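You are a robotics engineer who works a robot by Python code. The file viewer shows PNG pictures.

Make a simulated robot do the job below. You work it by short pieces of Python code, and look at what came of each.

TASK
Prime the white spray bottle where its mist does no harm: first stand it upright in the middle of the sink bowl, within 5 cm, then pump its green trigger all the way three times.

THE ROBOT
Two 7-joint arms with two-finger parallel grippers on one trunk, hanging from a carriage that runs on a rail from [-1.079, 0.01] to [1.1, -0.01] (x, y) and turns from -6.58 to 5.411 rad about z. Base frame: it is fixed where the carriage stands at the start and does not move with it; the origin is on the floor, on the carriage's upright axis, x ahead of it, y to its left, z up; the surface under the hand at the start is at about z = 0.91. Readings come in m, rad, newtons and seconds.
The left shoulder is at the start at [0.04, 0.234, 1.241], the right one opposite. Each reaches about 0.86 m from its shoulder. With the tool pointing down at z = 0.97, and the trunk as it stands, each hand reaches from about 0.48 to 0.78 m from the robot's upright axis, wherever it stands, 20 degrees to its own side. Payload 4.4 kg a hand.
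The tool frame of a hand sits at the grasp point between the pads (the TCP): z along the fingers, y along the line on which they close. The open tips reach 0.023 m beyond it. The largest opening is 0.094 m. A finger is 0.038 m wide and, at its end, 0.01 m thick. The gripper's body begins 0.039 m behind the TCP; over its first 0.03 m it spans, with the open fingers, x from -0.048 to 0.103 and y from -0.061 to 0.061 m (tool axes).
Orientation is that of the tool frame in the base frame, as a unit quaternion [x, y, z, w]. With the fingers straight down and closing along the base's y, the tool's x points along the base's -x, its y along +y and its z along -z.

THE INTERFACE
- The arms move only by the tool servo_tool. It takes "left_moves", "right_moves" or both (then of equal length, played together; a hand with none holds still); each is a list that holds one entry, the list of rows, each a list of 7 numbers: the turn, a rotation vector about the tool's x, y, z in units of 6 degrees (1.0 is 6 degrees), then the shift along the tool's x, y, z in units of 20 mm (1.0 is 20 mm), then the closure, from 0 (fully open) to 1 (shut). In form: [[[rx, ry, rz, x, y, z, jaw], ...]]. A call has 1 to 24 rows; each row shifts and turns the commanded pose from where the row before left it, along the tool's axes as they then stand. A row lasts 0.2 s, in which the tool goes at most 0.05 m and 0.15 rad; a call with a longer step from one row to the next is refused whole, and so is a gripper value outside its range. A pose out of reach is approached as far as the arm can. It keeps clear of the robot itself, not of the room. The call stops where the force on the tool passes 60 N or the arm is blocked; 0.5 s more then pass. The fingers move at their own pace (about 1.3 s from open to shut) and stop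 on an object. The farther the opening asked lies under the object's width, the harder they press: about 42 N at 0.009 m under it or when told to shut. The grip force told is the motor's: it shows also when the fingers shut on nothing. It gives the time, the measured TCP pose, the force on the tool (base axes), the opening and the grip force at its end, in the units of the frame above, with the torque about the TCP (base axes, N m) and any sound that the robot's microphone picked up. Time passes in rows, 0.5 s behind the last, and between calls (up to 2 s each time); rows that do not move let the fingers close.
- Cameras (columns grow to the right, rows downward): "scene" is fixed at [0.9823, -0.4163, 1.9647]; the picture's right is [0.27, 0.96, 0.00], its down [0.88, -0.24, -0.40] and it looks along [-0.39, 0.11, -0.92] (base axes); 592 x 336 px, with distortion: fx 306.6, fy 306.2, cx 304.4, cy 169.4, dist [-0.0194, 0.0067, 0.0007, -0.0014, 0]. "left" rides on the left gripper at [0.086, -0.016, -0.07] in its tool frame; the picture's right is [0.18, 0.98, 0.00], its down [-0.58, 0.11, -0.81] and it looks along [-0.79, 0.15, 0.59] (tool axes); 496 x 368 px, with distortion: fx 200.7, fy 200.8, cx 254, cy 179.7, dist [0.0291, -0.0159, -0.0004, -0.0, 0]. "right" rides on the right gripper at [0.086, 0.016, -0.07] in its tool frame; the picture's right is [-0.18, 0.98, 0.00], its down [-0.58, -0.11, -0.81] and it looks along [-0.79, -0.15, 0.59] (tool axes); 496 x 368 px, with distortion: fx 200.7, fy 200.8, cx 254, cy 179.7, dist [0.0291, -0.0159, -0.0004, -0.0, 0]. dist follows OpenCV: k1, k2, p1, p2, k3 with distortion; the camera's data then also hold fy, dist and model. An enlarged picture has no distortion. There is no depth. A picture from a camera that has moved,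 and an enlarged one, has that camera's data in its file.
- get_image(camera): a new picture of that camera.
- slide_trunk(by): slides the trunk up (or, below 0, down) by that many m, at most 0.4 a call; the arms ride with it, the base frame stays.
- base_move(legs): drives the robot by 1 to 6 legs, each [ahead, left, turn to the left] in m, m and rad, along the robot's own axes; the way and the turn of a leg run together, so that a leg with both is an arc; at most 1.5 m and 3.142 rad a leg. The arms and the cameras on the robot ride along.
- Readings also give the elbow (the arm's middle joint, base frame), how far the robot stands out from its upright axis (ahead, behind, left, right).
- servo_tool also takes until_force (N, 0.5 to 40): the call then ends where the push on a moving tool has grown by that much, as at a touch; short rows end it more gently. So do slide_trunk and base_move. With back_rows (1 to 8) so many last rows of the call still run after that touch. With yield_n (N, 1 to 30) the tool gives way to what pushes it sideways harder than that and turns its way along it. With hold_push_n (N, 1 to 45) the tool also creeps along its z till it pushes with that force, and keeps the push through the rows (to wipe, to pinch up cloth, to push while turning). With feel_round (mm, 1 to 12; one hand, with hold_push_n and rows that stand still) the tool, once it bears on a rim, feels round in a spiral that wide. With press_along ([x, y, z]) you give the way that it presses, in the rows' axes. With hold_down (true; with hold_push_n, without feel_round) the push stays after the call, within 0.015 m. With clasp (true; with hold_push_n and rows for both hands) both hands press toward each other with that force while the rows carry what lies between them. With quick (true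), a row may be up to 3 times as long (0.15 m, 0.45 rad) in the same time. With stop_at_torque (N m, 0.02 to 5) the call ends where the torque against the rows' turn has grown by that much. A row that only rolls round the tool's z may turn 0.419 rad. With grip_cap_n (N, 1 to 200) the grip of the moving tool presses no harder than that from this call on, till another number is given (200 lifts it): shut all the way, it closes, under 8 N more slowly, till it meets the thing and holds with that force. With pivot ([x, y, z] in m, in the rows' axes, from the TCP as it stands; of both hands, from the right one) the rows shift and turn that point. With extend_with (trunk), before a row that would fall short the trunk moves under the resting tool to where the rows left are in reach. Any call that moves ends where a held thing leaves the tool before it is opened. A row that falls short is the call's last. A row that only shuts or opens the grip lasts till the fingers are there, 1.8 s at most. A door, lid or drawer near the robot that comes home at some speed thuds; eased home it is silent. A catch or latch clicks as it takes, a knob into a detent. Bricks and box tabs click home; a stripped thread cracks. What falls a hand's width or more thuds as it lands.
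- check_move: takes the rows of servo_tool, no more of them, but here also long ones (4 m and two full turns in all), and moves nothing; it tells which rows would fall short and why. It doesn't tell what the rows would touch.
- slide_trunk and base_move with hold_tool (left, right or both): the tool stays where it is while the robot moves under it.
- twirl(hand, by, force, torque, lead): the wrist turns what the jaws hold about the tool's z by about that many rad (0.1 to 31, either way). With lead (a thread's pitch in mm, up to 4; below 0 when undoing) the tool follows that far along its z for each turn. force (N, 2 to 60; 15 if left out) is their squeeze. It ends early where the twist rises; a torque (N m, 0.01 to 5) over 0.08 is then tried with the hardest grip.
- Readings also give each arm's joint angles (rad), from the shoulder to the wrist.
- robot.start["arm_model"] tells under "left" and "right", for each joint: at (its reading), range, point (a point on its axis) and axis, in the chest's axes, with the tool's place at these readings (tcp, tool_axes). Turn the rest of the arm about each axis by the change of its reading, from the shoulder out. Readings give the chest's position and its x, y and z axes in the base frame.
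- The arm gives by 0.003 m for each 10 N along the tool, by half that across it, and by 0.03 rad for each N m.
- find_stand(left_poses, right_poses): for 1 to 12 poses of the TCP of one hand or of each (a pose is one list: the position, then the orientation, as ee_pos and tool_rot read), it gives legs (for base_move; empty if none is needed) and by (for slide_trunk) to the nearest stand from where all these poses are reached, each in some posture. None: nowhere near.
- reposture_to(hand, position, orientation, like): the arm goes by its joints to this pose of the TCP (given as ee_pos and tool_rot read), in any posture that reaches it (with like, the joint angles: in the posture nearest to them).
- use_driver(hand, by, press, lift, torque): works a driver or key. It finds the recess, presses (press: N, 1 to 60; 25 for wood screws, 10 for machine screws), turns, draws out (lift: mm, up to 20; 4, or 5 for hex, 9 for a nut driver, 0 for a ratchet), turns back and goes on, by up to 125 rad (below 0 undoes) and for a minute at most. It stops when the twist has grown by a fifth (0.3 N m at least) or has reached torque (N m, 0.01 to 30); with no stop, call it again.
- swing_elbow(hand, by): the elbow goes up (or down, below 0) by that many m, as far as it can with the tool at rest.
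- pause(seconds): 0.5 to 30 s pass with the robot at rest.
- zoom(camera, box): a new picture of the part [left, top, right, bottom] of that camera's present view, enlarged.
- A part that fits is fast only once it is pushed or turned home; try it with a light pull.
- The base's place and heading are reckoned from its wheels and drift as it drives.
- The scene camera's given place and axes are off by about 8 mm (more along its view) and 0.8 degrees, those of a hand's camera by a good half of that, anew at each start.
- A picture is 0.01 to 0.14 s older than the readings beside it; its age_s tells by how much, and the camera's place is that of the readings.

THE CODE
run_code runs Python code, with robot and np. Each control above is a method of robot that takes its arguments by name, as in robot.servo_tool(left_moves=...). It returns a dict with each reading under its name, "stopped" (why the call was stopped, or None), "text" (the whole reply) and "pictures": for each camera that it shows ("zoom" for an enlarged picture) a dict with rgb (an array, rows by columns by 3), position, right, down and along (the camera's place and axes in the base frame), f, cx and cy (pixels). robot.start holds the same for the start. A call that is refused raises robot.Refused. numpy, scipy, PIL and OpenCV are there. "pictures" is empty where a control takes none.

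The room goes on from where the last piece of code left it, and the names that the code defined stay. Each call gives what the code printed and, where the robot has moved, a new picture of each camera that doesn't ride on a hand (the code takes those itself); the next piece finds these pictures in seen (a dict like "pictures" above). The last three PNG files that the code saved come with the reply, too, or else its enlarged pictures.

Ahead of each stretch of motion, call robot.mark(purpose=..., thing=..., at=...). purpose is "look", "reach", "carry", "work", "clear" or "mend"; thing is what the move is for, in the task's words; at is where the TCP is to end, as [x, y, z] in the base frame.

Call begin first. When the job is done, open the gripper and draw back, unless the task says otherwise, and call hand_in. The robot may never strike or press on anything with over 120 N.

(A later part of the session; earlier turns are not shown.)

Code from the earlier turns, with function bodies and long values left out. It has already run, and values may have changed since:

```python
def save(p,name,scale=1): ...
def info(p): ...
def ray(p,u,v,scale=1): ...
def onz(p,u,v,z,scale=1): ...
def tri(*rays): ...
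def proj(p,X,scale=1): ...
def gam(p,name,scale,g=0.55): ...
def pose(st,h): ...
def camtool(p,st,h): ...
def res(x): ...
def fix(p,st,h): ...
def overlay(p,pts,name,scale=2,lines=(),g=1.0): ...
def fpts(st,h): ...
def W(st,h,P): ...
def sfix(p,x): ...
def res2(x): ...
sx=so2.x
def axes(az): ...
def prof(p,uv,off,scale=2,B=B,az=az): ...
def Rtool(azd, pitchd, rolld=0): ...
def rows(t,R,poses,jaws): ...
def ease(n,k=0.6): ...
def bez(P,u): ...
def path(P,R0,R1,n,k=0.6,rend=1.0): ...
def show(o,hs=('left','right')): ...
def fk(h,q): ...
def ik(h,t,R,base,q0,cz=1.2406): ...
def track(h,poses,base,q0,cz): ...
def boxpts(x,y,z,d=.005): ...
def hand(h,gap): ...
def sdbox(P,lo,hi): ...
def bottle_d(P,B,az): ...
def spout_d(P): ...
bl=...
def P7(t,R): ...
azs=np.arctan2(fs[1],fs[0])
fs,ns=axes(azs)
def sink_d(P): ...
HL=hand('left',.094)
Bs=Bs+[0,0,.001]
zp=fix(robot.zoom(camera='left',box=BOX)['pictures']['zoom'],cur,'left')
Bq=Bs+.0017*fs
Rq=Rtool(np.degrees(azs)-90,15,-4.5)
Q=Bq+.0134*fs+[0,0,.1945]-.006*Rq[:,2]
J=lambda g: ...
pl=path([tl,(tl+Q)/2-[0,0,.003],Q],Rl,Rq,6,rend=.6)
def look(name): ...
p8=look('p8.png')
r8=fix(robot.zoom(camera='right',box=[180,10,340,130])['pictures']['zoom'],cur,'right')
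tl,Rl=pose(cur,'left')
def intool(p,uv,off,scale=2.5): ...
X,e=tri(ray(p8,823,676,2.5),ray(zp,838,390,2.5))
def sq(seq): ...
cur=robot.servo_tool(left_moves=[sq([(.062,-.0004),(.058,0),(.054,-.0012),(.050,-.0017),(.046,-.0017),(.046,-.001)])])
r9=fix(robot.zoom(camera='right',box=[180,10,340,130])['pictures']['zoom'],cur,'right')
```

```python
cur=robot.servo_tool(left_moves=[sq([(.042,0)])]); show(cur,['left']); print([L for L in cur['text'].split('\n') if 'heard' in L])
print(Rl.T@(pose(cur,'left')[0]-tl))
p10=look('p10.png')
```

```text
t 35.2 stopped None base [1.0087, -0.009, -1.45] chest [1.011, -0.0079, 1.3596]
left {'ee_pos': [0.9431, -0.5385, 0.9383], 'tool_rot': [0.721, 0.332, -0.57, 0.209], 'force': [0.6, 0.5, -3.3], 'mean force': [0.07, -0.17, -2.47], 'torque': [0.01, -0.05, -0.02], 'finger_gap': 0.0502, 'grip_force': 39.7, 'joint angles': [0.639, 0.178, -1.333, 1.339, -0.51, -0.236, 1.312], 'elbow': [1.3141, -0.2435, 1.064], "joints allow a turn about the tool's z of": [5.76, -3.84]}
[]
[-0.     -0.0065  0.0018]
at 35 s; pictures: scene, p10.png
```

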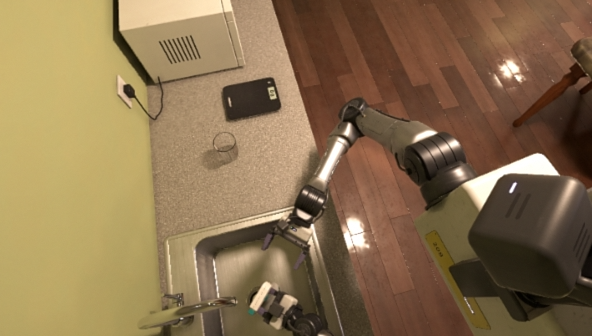

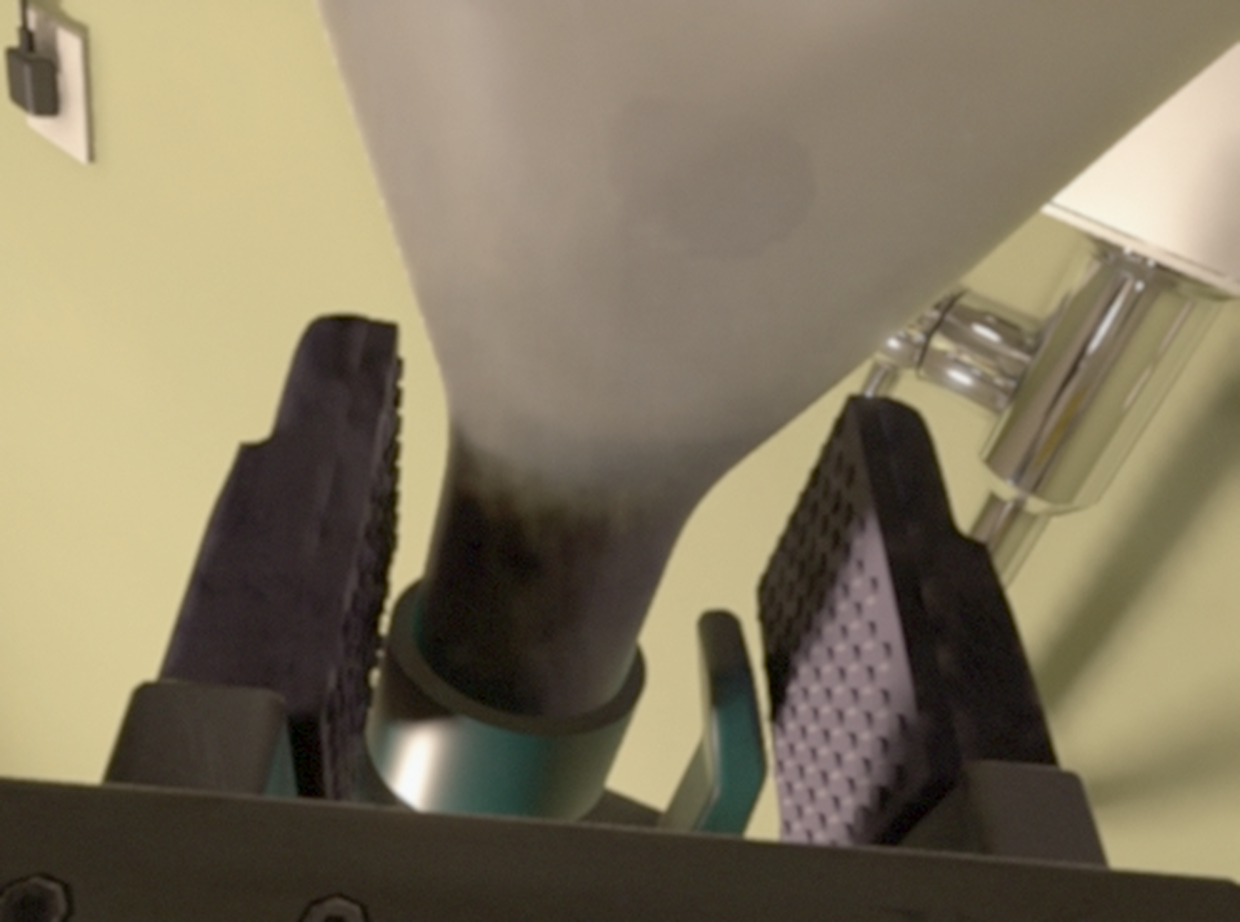

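```python
def heard(o): return [L for L in o['text'].split('\n') if 'heard' in L]
REL=[(.050,0),(.056,.0012),(.062,.003),(.069,.0018)]
cur=robot.servo_tool(left_moves=[sq(REL)]); show(cur,['left']); print(heard(cur))
print(Rl.T@(pose(cur,'left')[0]-tl))
p11=look('p11.png')
r11=fix(robot.zoom(camera='right',box=[180,10,340,190])['pictures']['zoom'],cur,'right'); overlay(r11,[],'r11.png',2,bl(Bs,azs))
```

```text
t 36.7 stopped None base [1.0087, -0.009, -1.45] chest [1.0112, -0.0084, 1.3597]
left {'ee_pos': [0.9473, -0.5432, 0.9393], 'tool_rot': [0.72, 0.332, -0.571, 0.212], 'force': [1.3, -1.3, 0.0], 'torque': [0.02, 0.0, 0.03], 'finger_gap': 0.0688, 'grip_force': 0.2, 'joint angles': [0.644, 0.183, -1.328, 1.333, -0.508, -0.223, 1.312], 'elbow': [1.3112, -0.2464, 1.0645], "joints allow a turn about the tool's z of": [5.76, -3.84]}
[]
[-0.0016 -0.0003  0.0018]
at 37 s; pictures: scene, p11.png, r11.png
```

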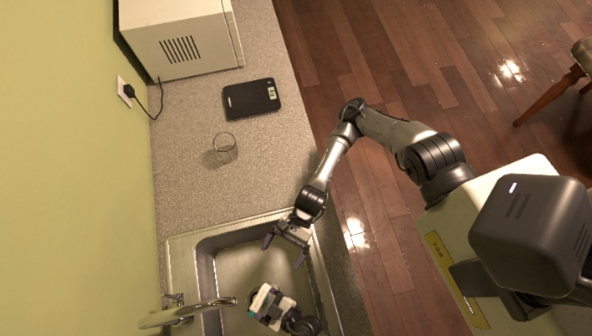

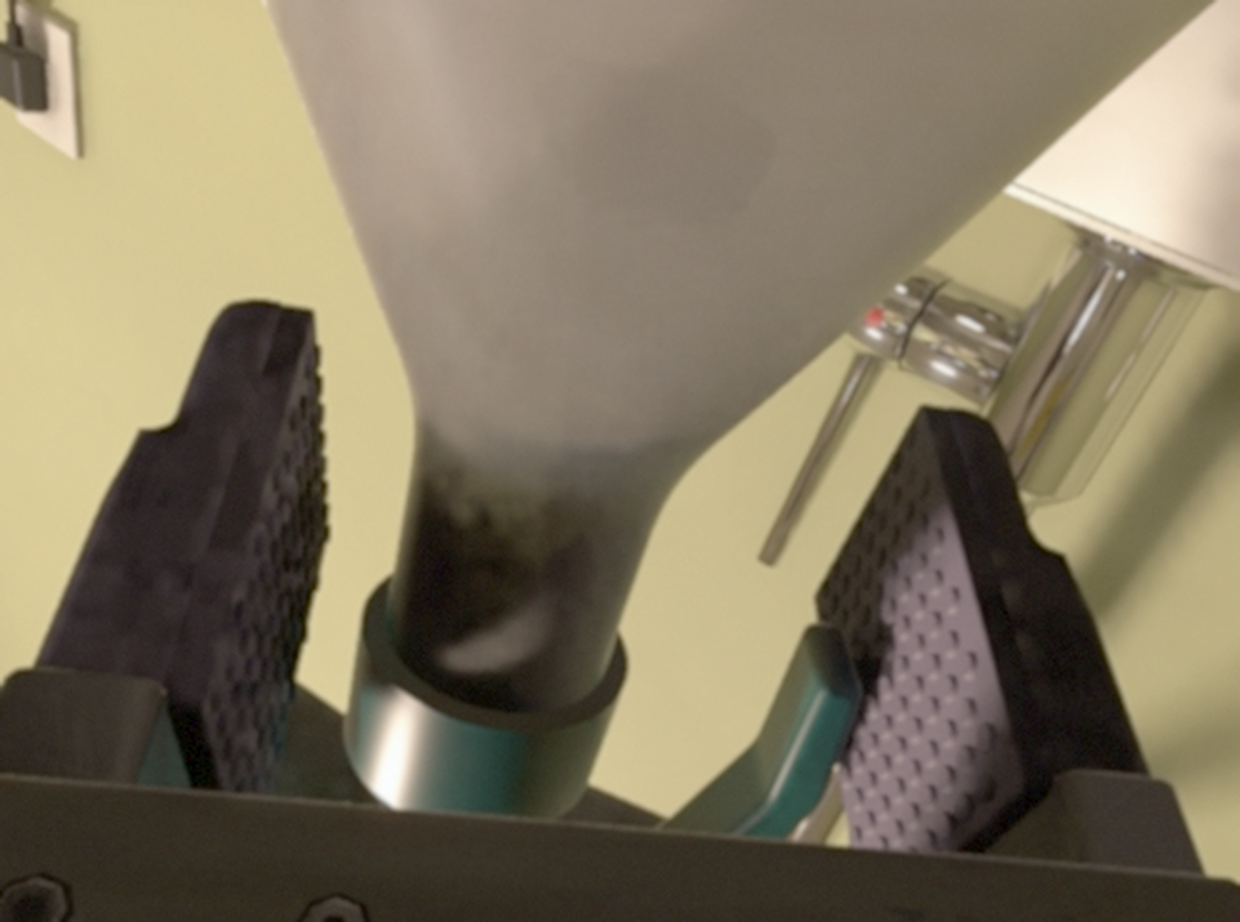

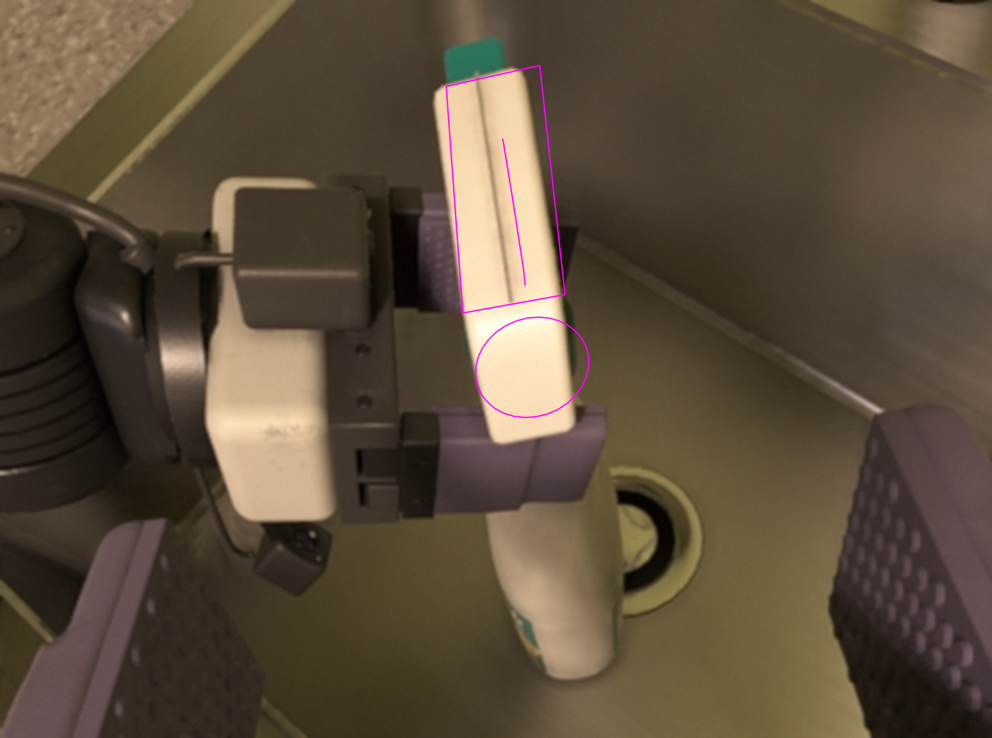

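```python
def sil(p,pts,off):
    return np.array([prof(p,uv,off,2.5,Bs,azs) for uv in pts])
def lean(p,off,cb,cf,back,front,tip):
    c=sil(p,[cb,cf],off); b=sil(p,back,off); f=sil(p,front,off); t=sil(p,[tip],off-.005)[0]
    h0=c[:,1].mean()-.06
    mb=np.polyval(np.polyfit(b[:,1],b[:,0],1),h0); mf=np.polyval(np.polyfit(f[:,1],f[:,0],1),h0)
    print('collar',c.mean(0),'dia',c[1,0]-c[0,0],'shoulder mid',(mb+mf)/2,'lean back deg',np.degrees(((mb+mf)/2-c[:,0].mean())/.06),'tip-collar',t-c.mean(0))
lean(p8,0,(333,603),(596,655),[(217,2),(350,320)],[(1120,2),(700,405)],(823,676))
lean(p11,-.0025,(364,612),(628,665),[(265,2),(395,330)],[(1212,2),(740,422)],(861,697))
p12=look('p12.png')
l12=fix(robot.get_image(camera='left')['pictures']['left'],cur,'left'); overlay(l12,[],'l12.png',2,g=.7)
```

```text
collar [0.0017 0.2076] dia 0.03256656652600429 shoulder mid 0.002215658727981025 lean back deg 0.49265174805457096 tip-collar [ 0.0436 -0.0057]
collar [0.0048 0.2056] dia 0.031719152879932454 shoulder mid 0.006919025126745852 lean back deg 1.9867497402685712 tip-collar [ 0.0435 -0.0037]
at 37 s; pictures: p12.png, l12.png
```

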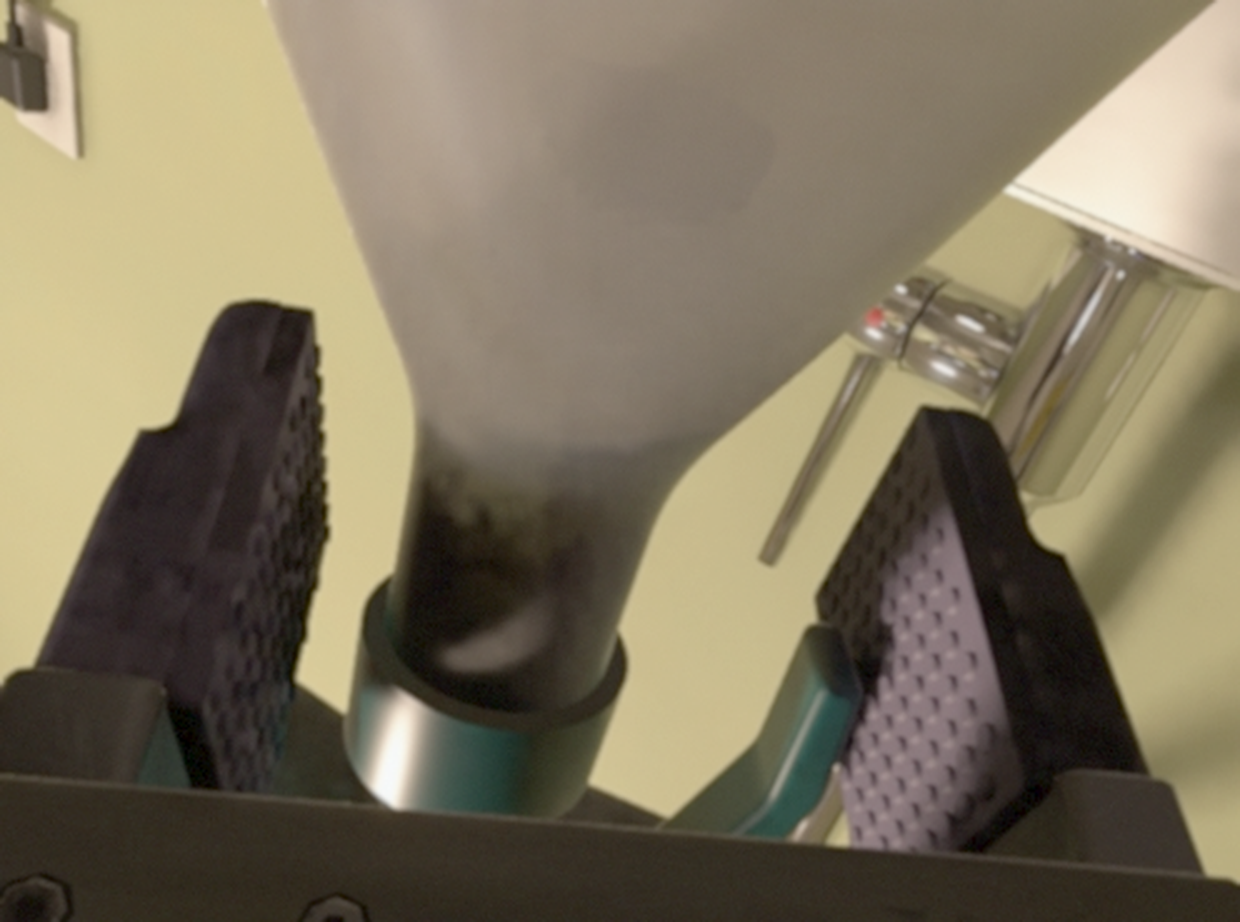

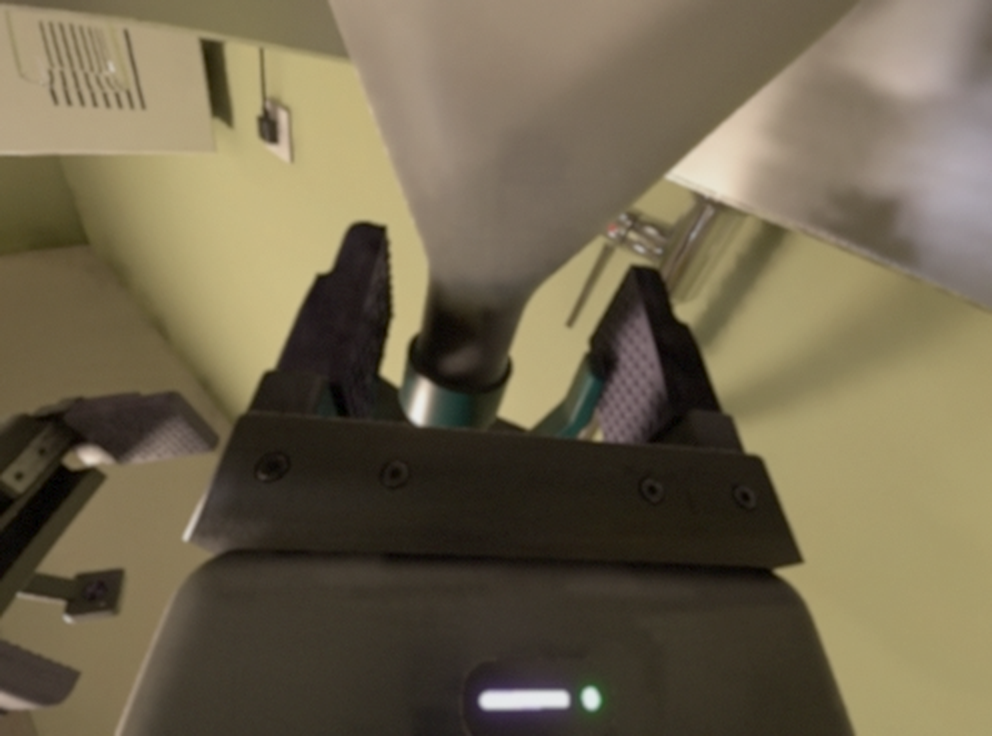

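```python
PUMP=[(.062,0),(.058,0),(.054,-.001),(.050,-.0017),(.045,-.0022)]
REL=[(.054,.0008),(.061,.0035),(.070,.0045)]
robot.mark(purpose='work',thing='green trigger',at=[float(v) for v in pose(cur,'left')[0]+.003*Rl[:,1]])
cur=robot.servo_tool(left_moves=[sq([(.069,.004),(.069,.004)]+PUMP)]); show(cur,['left']); print(heard(cur)); print(Rl.T@(pose(cur,'left')[0]-tl))
p13=look('p13.png')
if cur['left_finger_gap']<.0515 and heard(cur):
    cur=robot.servo_tool(left_moves=[sq(REL)]); show(cur,['left']); print(heard(cur)); print(Rl.T@(pose(cur,'left')[0]-tl))
    p14=look('p14.png')
r14=fix(robot.zoom(camera='right',box=[180,10,340,190])['pictures']['zoom'],cur,'right'); overlay(r14,[],'r14.png',2,bl(Bs,azs))
```

```text
t 39.3 stopped None base [1.0087, -0.009, -1.45] chest [1.011, -0.0081, 1.3602]
left {'ee_pos': [0.9502, -0.5452, 0.9382], 'tool_rot': [0.72, 0.332, -0.573, 0.209], 'force': [0.2, -0.1, 0.2], 'torque': [0.07, 0.06, -0.04], 'finger_gap': 0.0509, 'grip_force': 26.1, 'joint angles': [0.642, 0.183, -1.321, 1.321, -0.525, -0.208, 1.33], 'elbow': [1.3112, -0.2464, 1.0645], "joints allow a turn about the tool's z of": [5.76, -3.84]}
['heard: click']
[-0.0007  0.0032  0.0015]
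t 41.2 stopped None base [1.0087, -0.009, -1.45] chest [1.011, -0.0083, 1.3602]
left {'ee_pos': [0.9568, -0.5523, 0.9377], 'tool_rot': [0.721, 0.333, -0.571, 0.211], 'force': [0.0, -1.1, -0.4], 'torque': [0.0, -0.03, 0.02], 'finger_gap': 0.07, 'grip_force': 0.2, 'joint angles': [0.649, 0.187, -1.316, 1.302, -0.52, -0.188, 1.33], 'elbow': [1.3146, -0.2483, 1.0666], "joints allow a turn about the tool's z of": [5.76, -3.84]}
[]
[-0.0011  0.0129  0.002 ]
at 41 s; pictures: scene, p13.png, p14.png, r14.png
```

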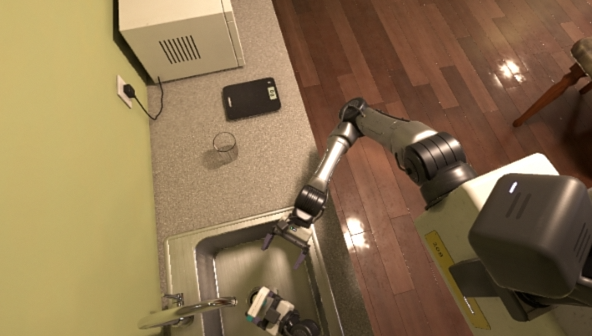

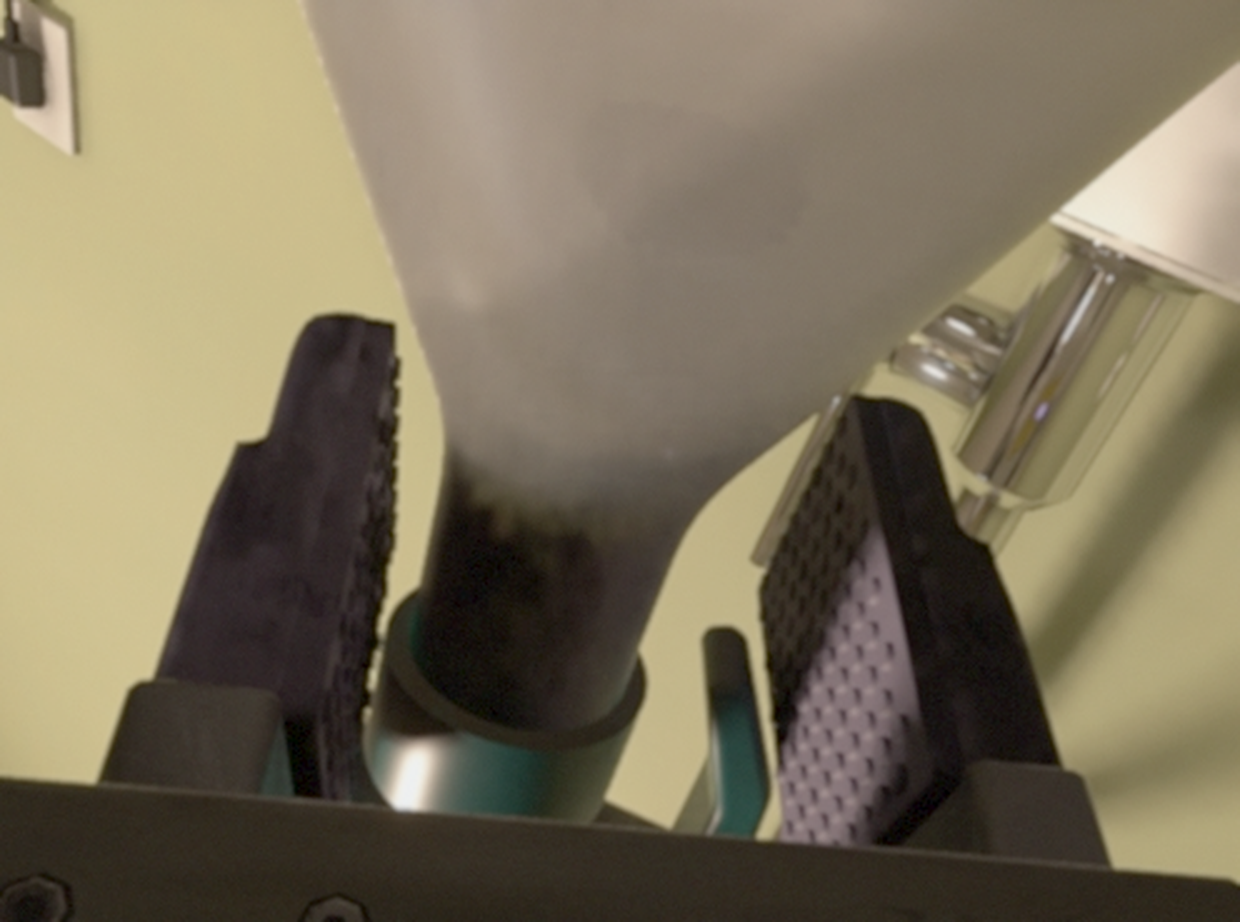

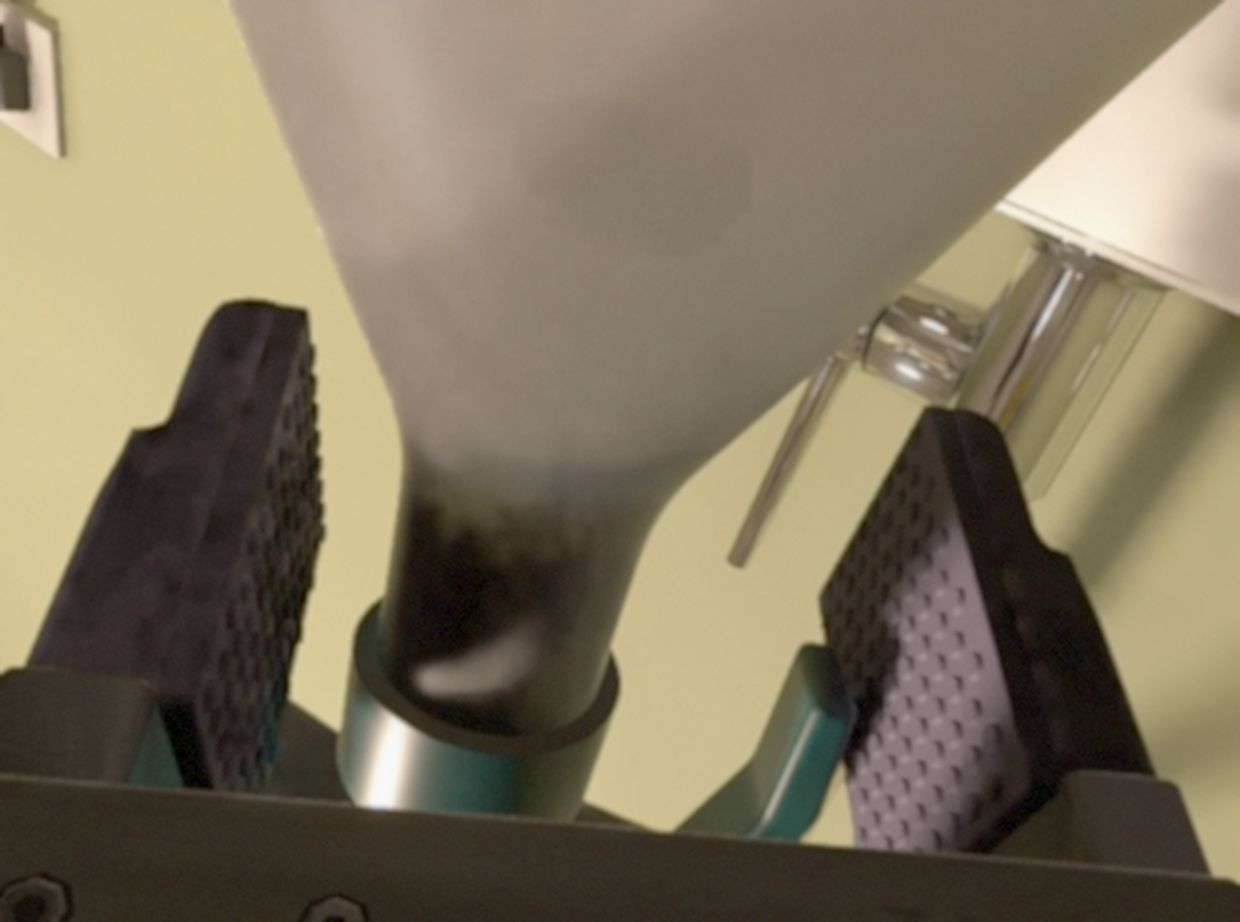

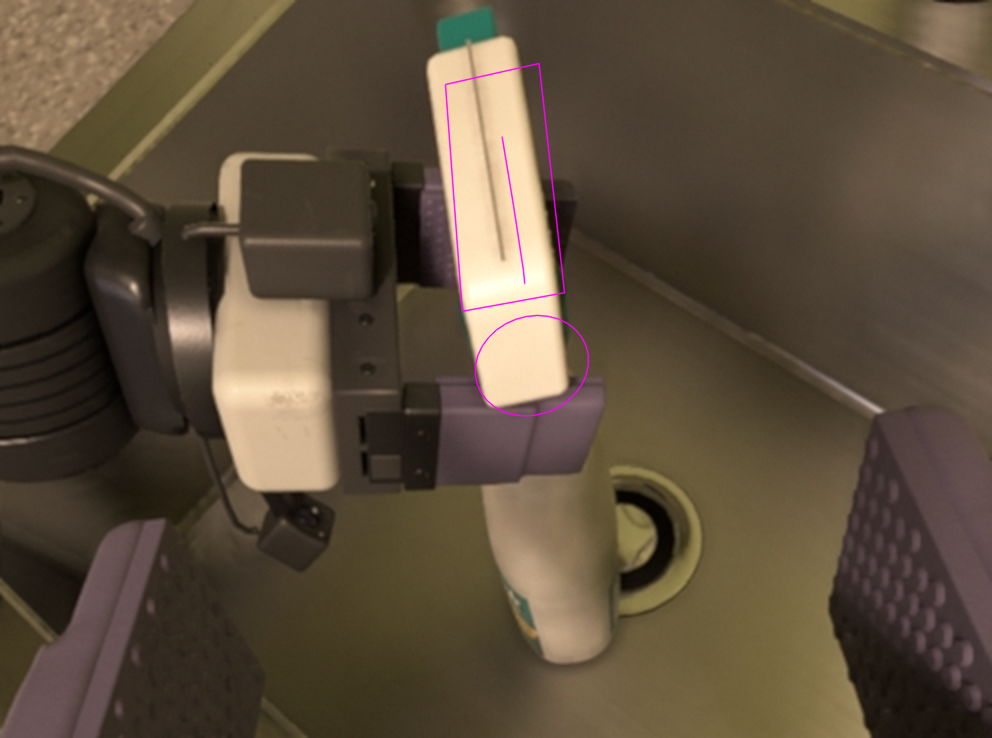

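```python
lean(p14,-.004,(355,632),(619,686),[(230,2),(380,365)],[(1220,2),(725,448)],(857,718))
robot.mark(purpose='work',thing='green trigger',at=[float(v) for v in pose(cur,'left')[0]])
first=[[0,0,0,0,.005/.02,-.002/.02,J(.070)]]
cur=robot.servo_tool(left_moves=[first+sq(PUMP)]); show(cur,['left']); print(heard(cur)); print(Rl.T@(pose(cur,'left')[0]-tl))
p15=look('p15.png')
if cur['left_finger_gap']<.0515 and heard(cur):
    cur=robot.servo_tool(left_moves=[sq(REL+[(.078,.003),(.086,.002)])]); show(cur,['left']); print(heard(cur)); print(Rl.T@(pose(cur,'left')[0]-tl))
    p16=look('p16.png')
r16=fix(robot.zoom(camera='right',box=[180,0,340,190])['pictures']['zoom'],cur,'right'); overlay(r16,[],'r16.png',2,bl(Bs,azs))
```

```text
collar [0.0174 0.2063] dia 0.03179387871184904 shoulder mid 0.018691809897902575 lean back deg 1.2333445139951662 tip-collar [ 0.0442 -0.0038]
t 43.3 stopped None base [1.0087, -0.009, -1.45] chest [1.011, -0.0081, 1.3602]
left {'ee_pos': [0.9578, -0.5496, 0.9372], 'tool_rot': [0.72, 0.333, -0.572, 0.207], 'force': [-0.6, -0.3, 0.8], 'torque': [0.07, 0.05, 0.02], 'finger_gap': 0.0502, 'grip_force': 23.3, 'joint angles': [0.648, 0.194, -1.316, 1.314, -0.513, -0.188, 1.326], 'elbow': [1.3132, -0.2455, 1.0661], "joints allow a turn about the tool's z of": [5.76, -3.84]}
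['heard: click']
[ 0.0002  0.0118 -0.0004]
t 45.2 stopped None base [1.0087, -0.009, -1.45] chest [1.011, -0.0083, 1.3602]
left {'ee_pos': [0.9673, -0.56, 0.9368], 'tool_rot': [0.72, 0.331, -0.572, 0.21], 'force': [0.5, -0.8, -0.2], 'torque': [-0.01, -0.02, -0.01], 'finger_gap': 0.0854, 'grip_force': 0.1, 'joint angles': [0.656, 0.199, -1.302, 1.288, -0.511, -0.155, 1.325], 'elbow': [1.3192, -0.2504, 1.0693], "joints allow a turn about the tool's z of": [5.76, -4.014]}
[]
[-0.0008  0.0258  0.0003]
at 45 s; pictures: scene, p15.png, p16.png, r16.png
```

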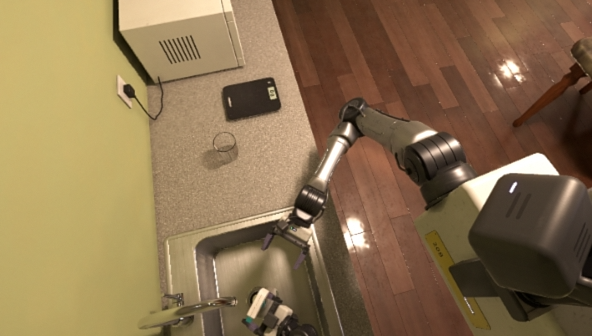

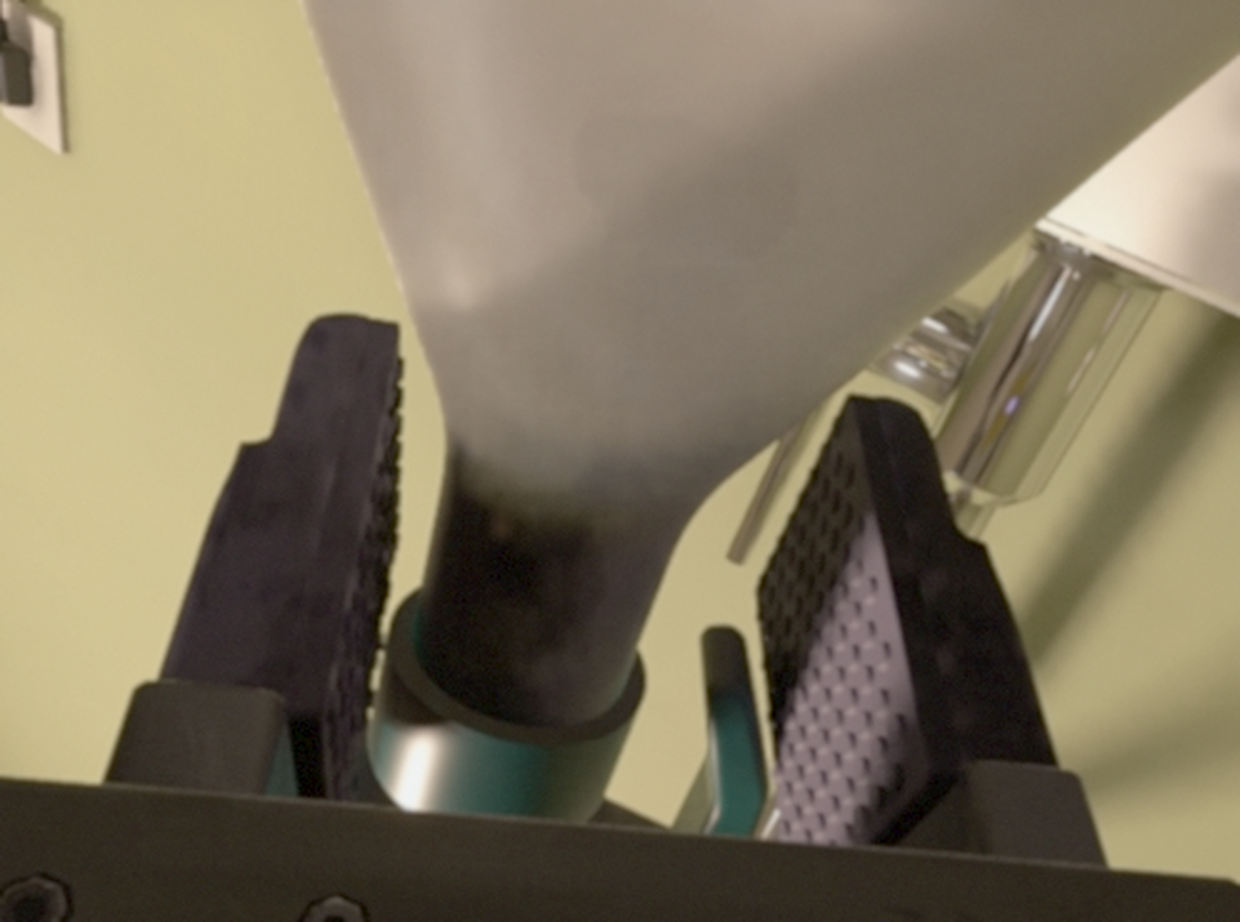

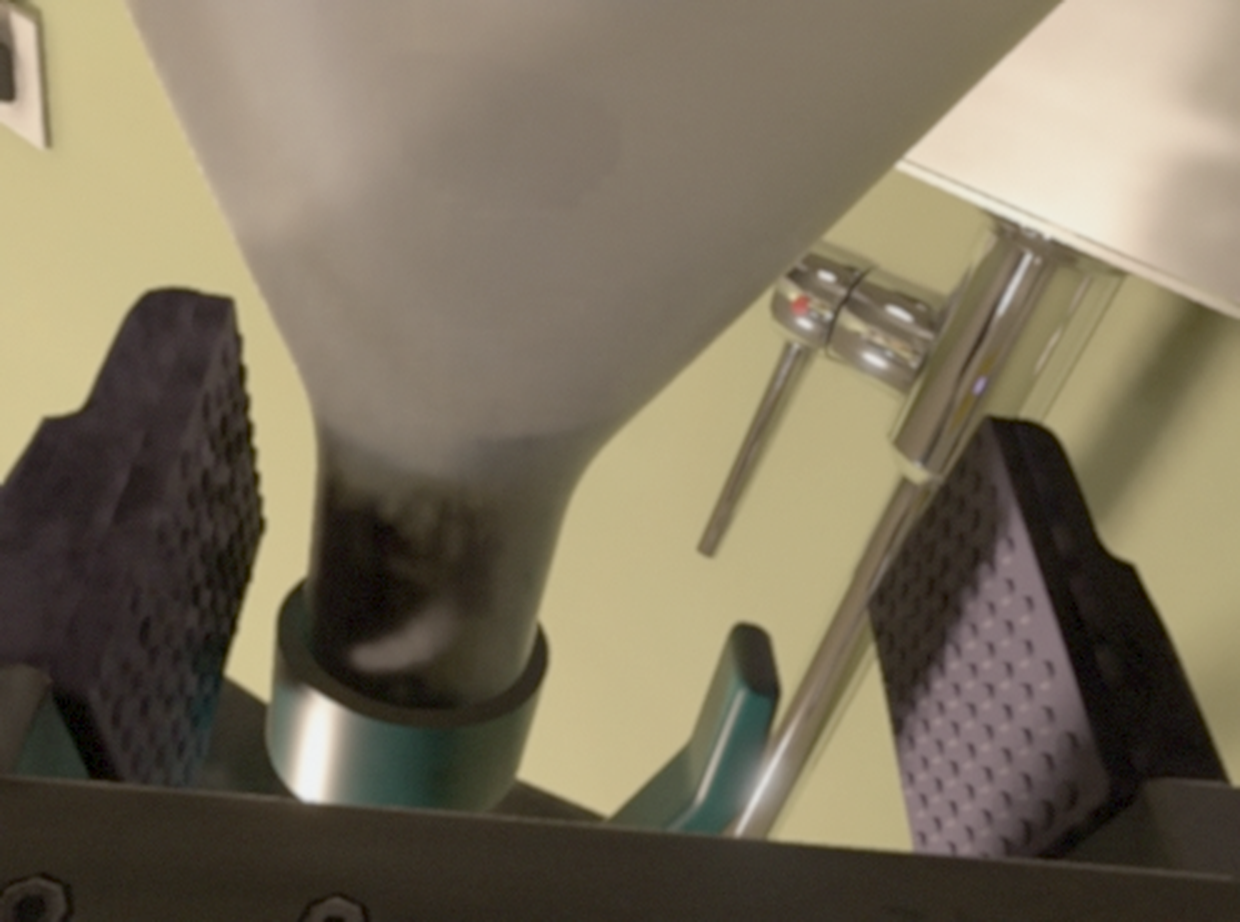

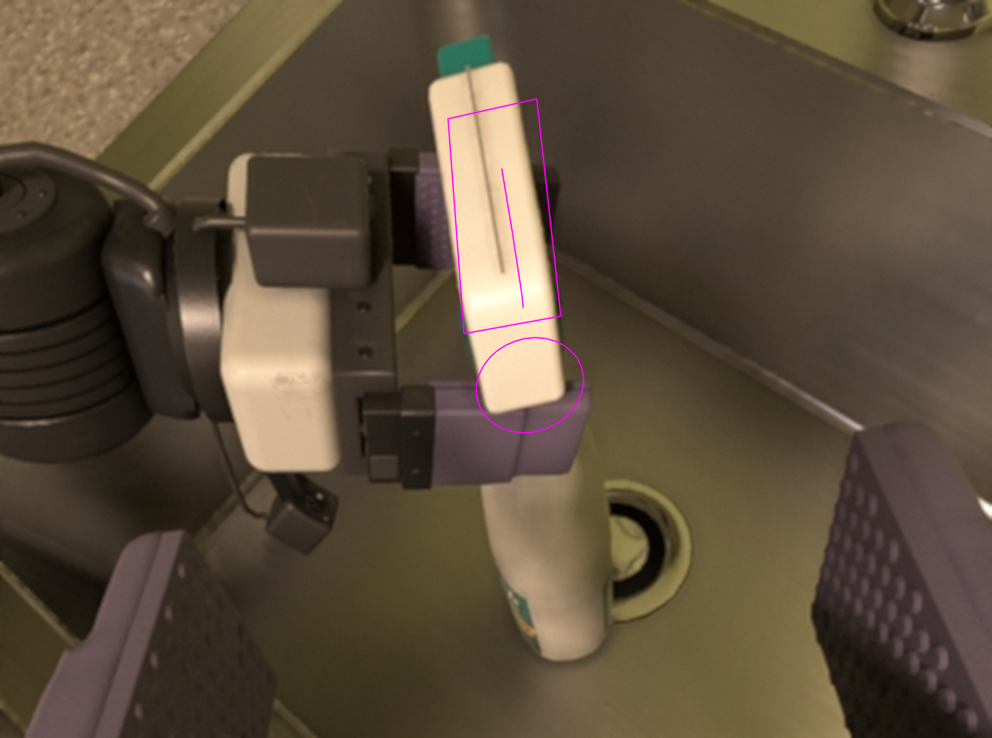

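```python
lean(p16,-.004,(278,622),(548,657),[(130,2),(295,350)],[(1060,2),(640,408)],(779,697))
Be=Bs+.021*fs-.004*ns-[0,0,.002]; aze=azs+np.radians(2)
t2,R2=pose(cur,'left'); A_=t2-.048*R2[:,2]; E=t2-.11*R2[:,2]+[0,0,.12]
pl=[(t2-d*R2[:,2],R2) for d in (.008,.02,.034,.048)]+[(bez([A_,A_-.012*R2[:,2]+[0,0,.02],A_-.015*R2[:,2]+[0,0,.08],E],u),R2) for u in (.2,.4,.58,.74,.87,.96,1)]
cl=np.array([(sink_d(HL@Ra.T+a).min(),spout_d(HL@Ra.T+a),min(bottle_d(HL@Ra.T+a,Be,aze).values())) for a,Ra in pl]); print(cl)
rw=rows(t2,R2,pl,0); ck=robot.check_move(left_moves=[rw])['text']; print(ck)
if ck.startswith('every row') and cl[:,0].min()>.01 and cl[:,2].min()>.003:
    robot.mark(purpose='clear',thing='white spray bottle',at=[float(v) for v in E])
    cur=robot.servo_tool(left_moves=[rw]); show(cur); print(heard(cur))
    le=fix(robot.get_image(camera='left')['pictures']['left'],cur,'left'); overlay(le,[],'le.png',2,bl(Be,aze))
    re_=fix(robot.get_image(camera='right')['pictures']['right'],cur,'right'); overlay(re_,[],'re.png',2,bl(Be,aze))
    se=sfix(robot.zoom(camera='scene',box=[130,190,380,336])['pictures']['zoom'],sx); overlay(se,[],'se.png',2,bl(Be,aze))
    print('bottle',Be,'from middle',np.hypot(Be[0]-.936,Be[1]+.549))
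```

```text
collar [0.0214 0.2059] dia 0.031467505367980306 shoulder mid 0.021968484989866116 lean back deg 0.5845256188855599 tip-collar [ 0.0434 -0.0041]
[[0.0299 0.1354 0.0078]
 [0.0298 0.1395 0.0078]
 [0.0298 0.1454 0.0091]
 [0.0298 0.1523 0.0129]
 [0.0313 0.1457 0.017 ]
 [0.0266 0.1293 0.0236]
 [0.0343 0.1145 0.036 ]
 [0.0538 0.1075 0.0521]
 [0.0704 0.1095 0.0694]
 [0.0812 0.1159 0.085 ]
 [0.0858 0.12   0.0927]]
every row is in reach
t 47.9 stopped None base [1.0087, -0.009, -1.45] chest [1.0109, -0.0083, 1.3596]
left {'ee_pos': [1.0429, -0.4849, 1.0847], 'tool_rot': [0.721, 0.331, -0.572, 0.21], 'force': [0.3, -0.2, -0.2], 'torque': [-0.02, -0.01, -0.01], 'finger_gap': 0.0938, 'grip_force': 0.0, 'joint angles': [0.929, 0.586, -1.52, 2.0, -0.194, -0.543, 1.312], 'elbow': [1.4612, -0.261, 1.1605], "joints allow a turn about the tool's z of": [5.585, -3.665]}
right {'ee_pos': [0.839, -0.443, 1.0695], 'tool_rot': [0.766, -0.318, 0.518, 0.212], 'force': [0.3, 0.4, -0.1], 'torque': [-0.04, 0.01, -0.01], 'finger_gap': 0.0939, 'grip_force': 0.1, 'joint angles': [-0.122, 0.901, -0.358, 2.285, -2.538, 0.501, 0.173], 'elbow': [0.4962, -0.1105, 1.1154]}
[]
bottle [ 0.9508 -0.5482  0.7399] from middle 0.014817482924356846
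at 48 s; pictures: scene, le.png, re.png, se.png
```

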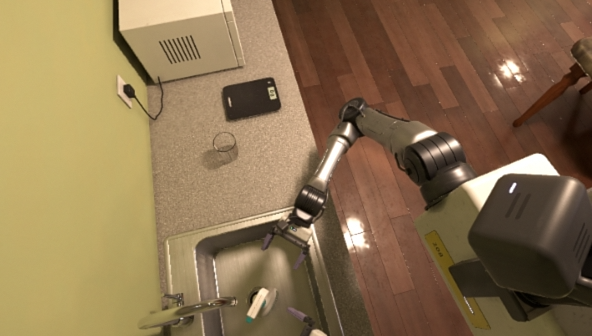

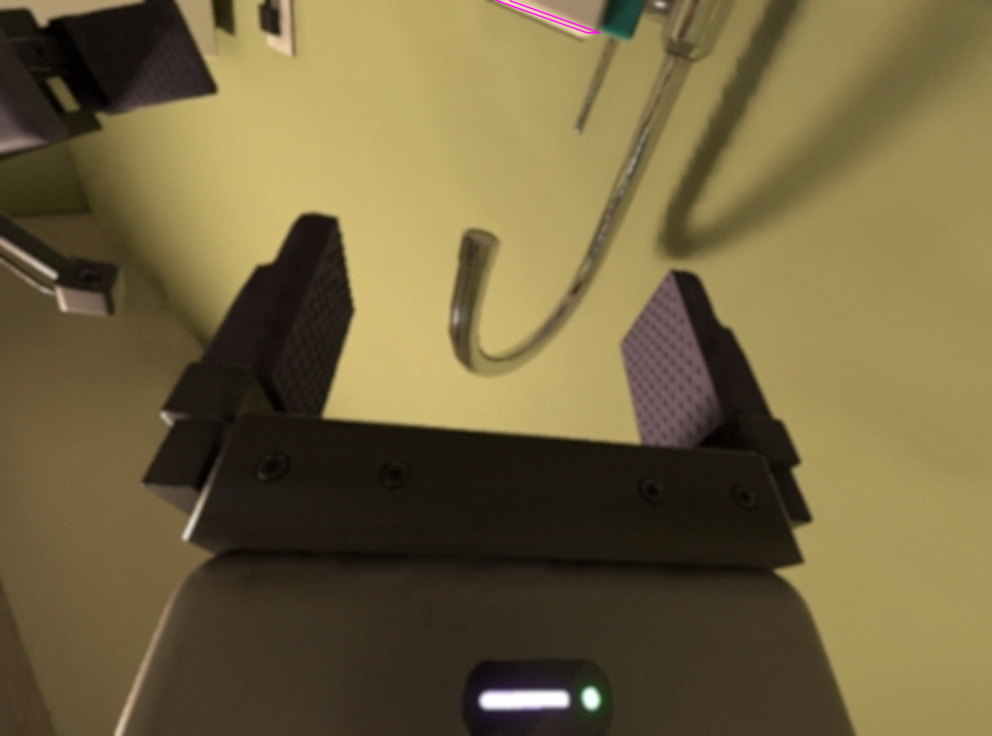

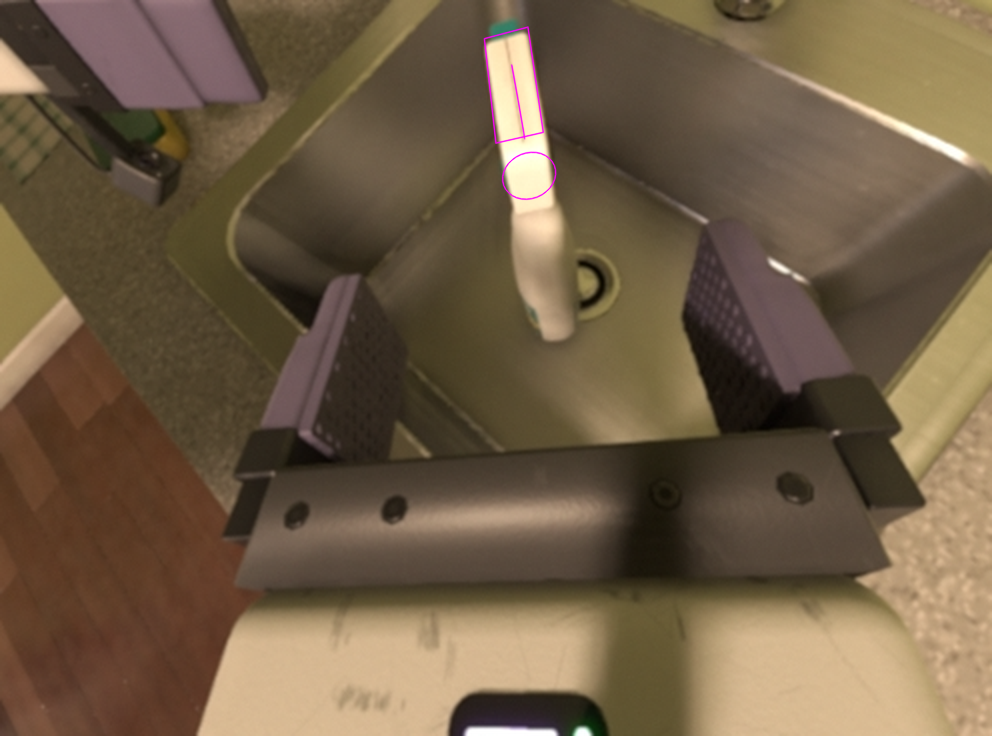

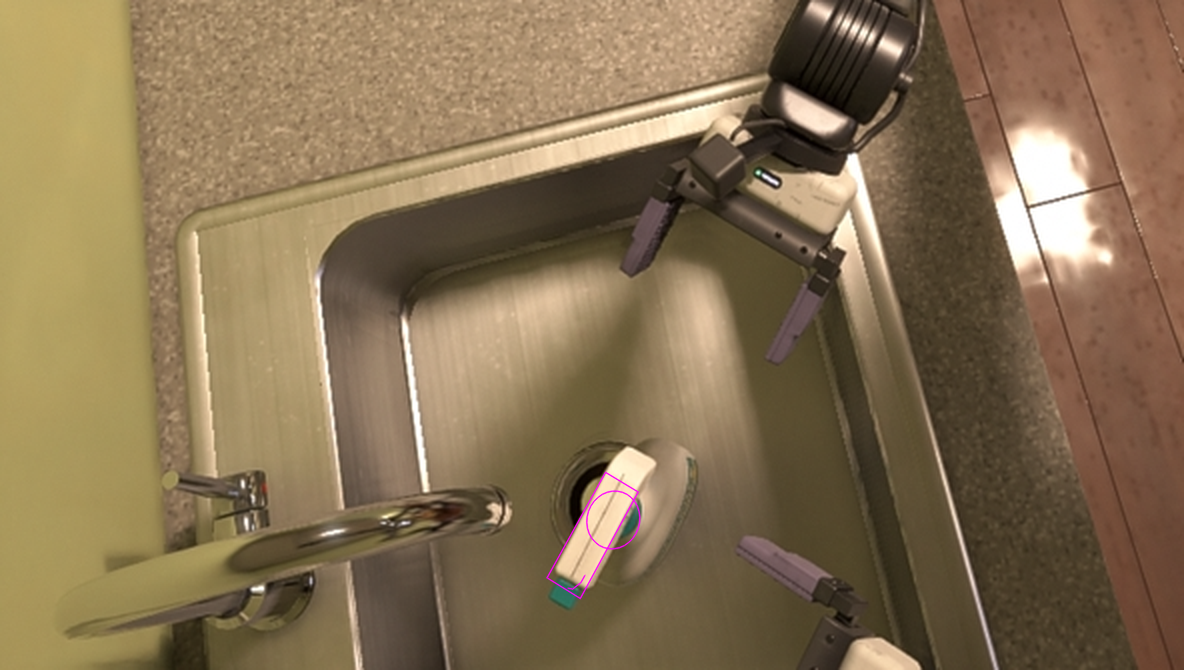

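Request:
hand_in()

```text
Handed in.
```

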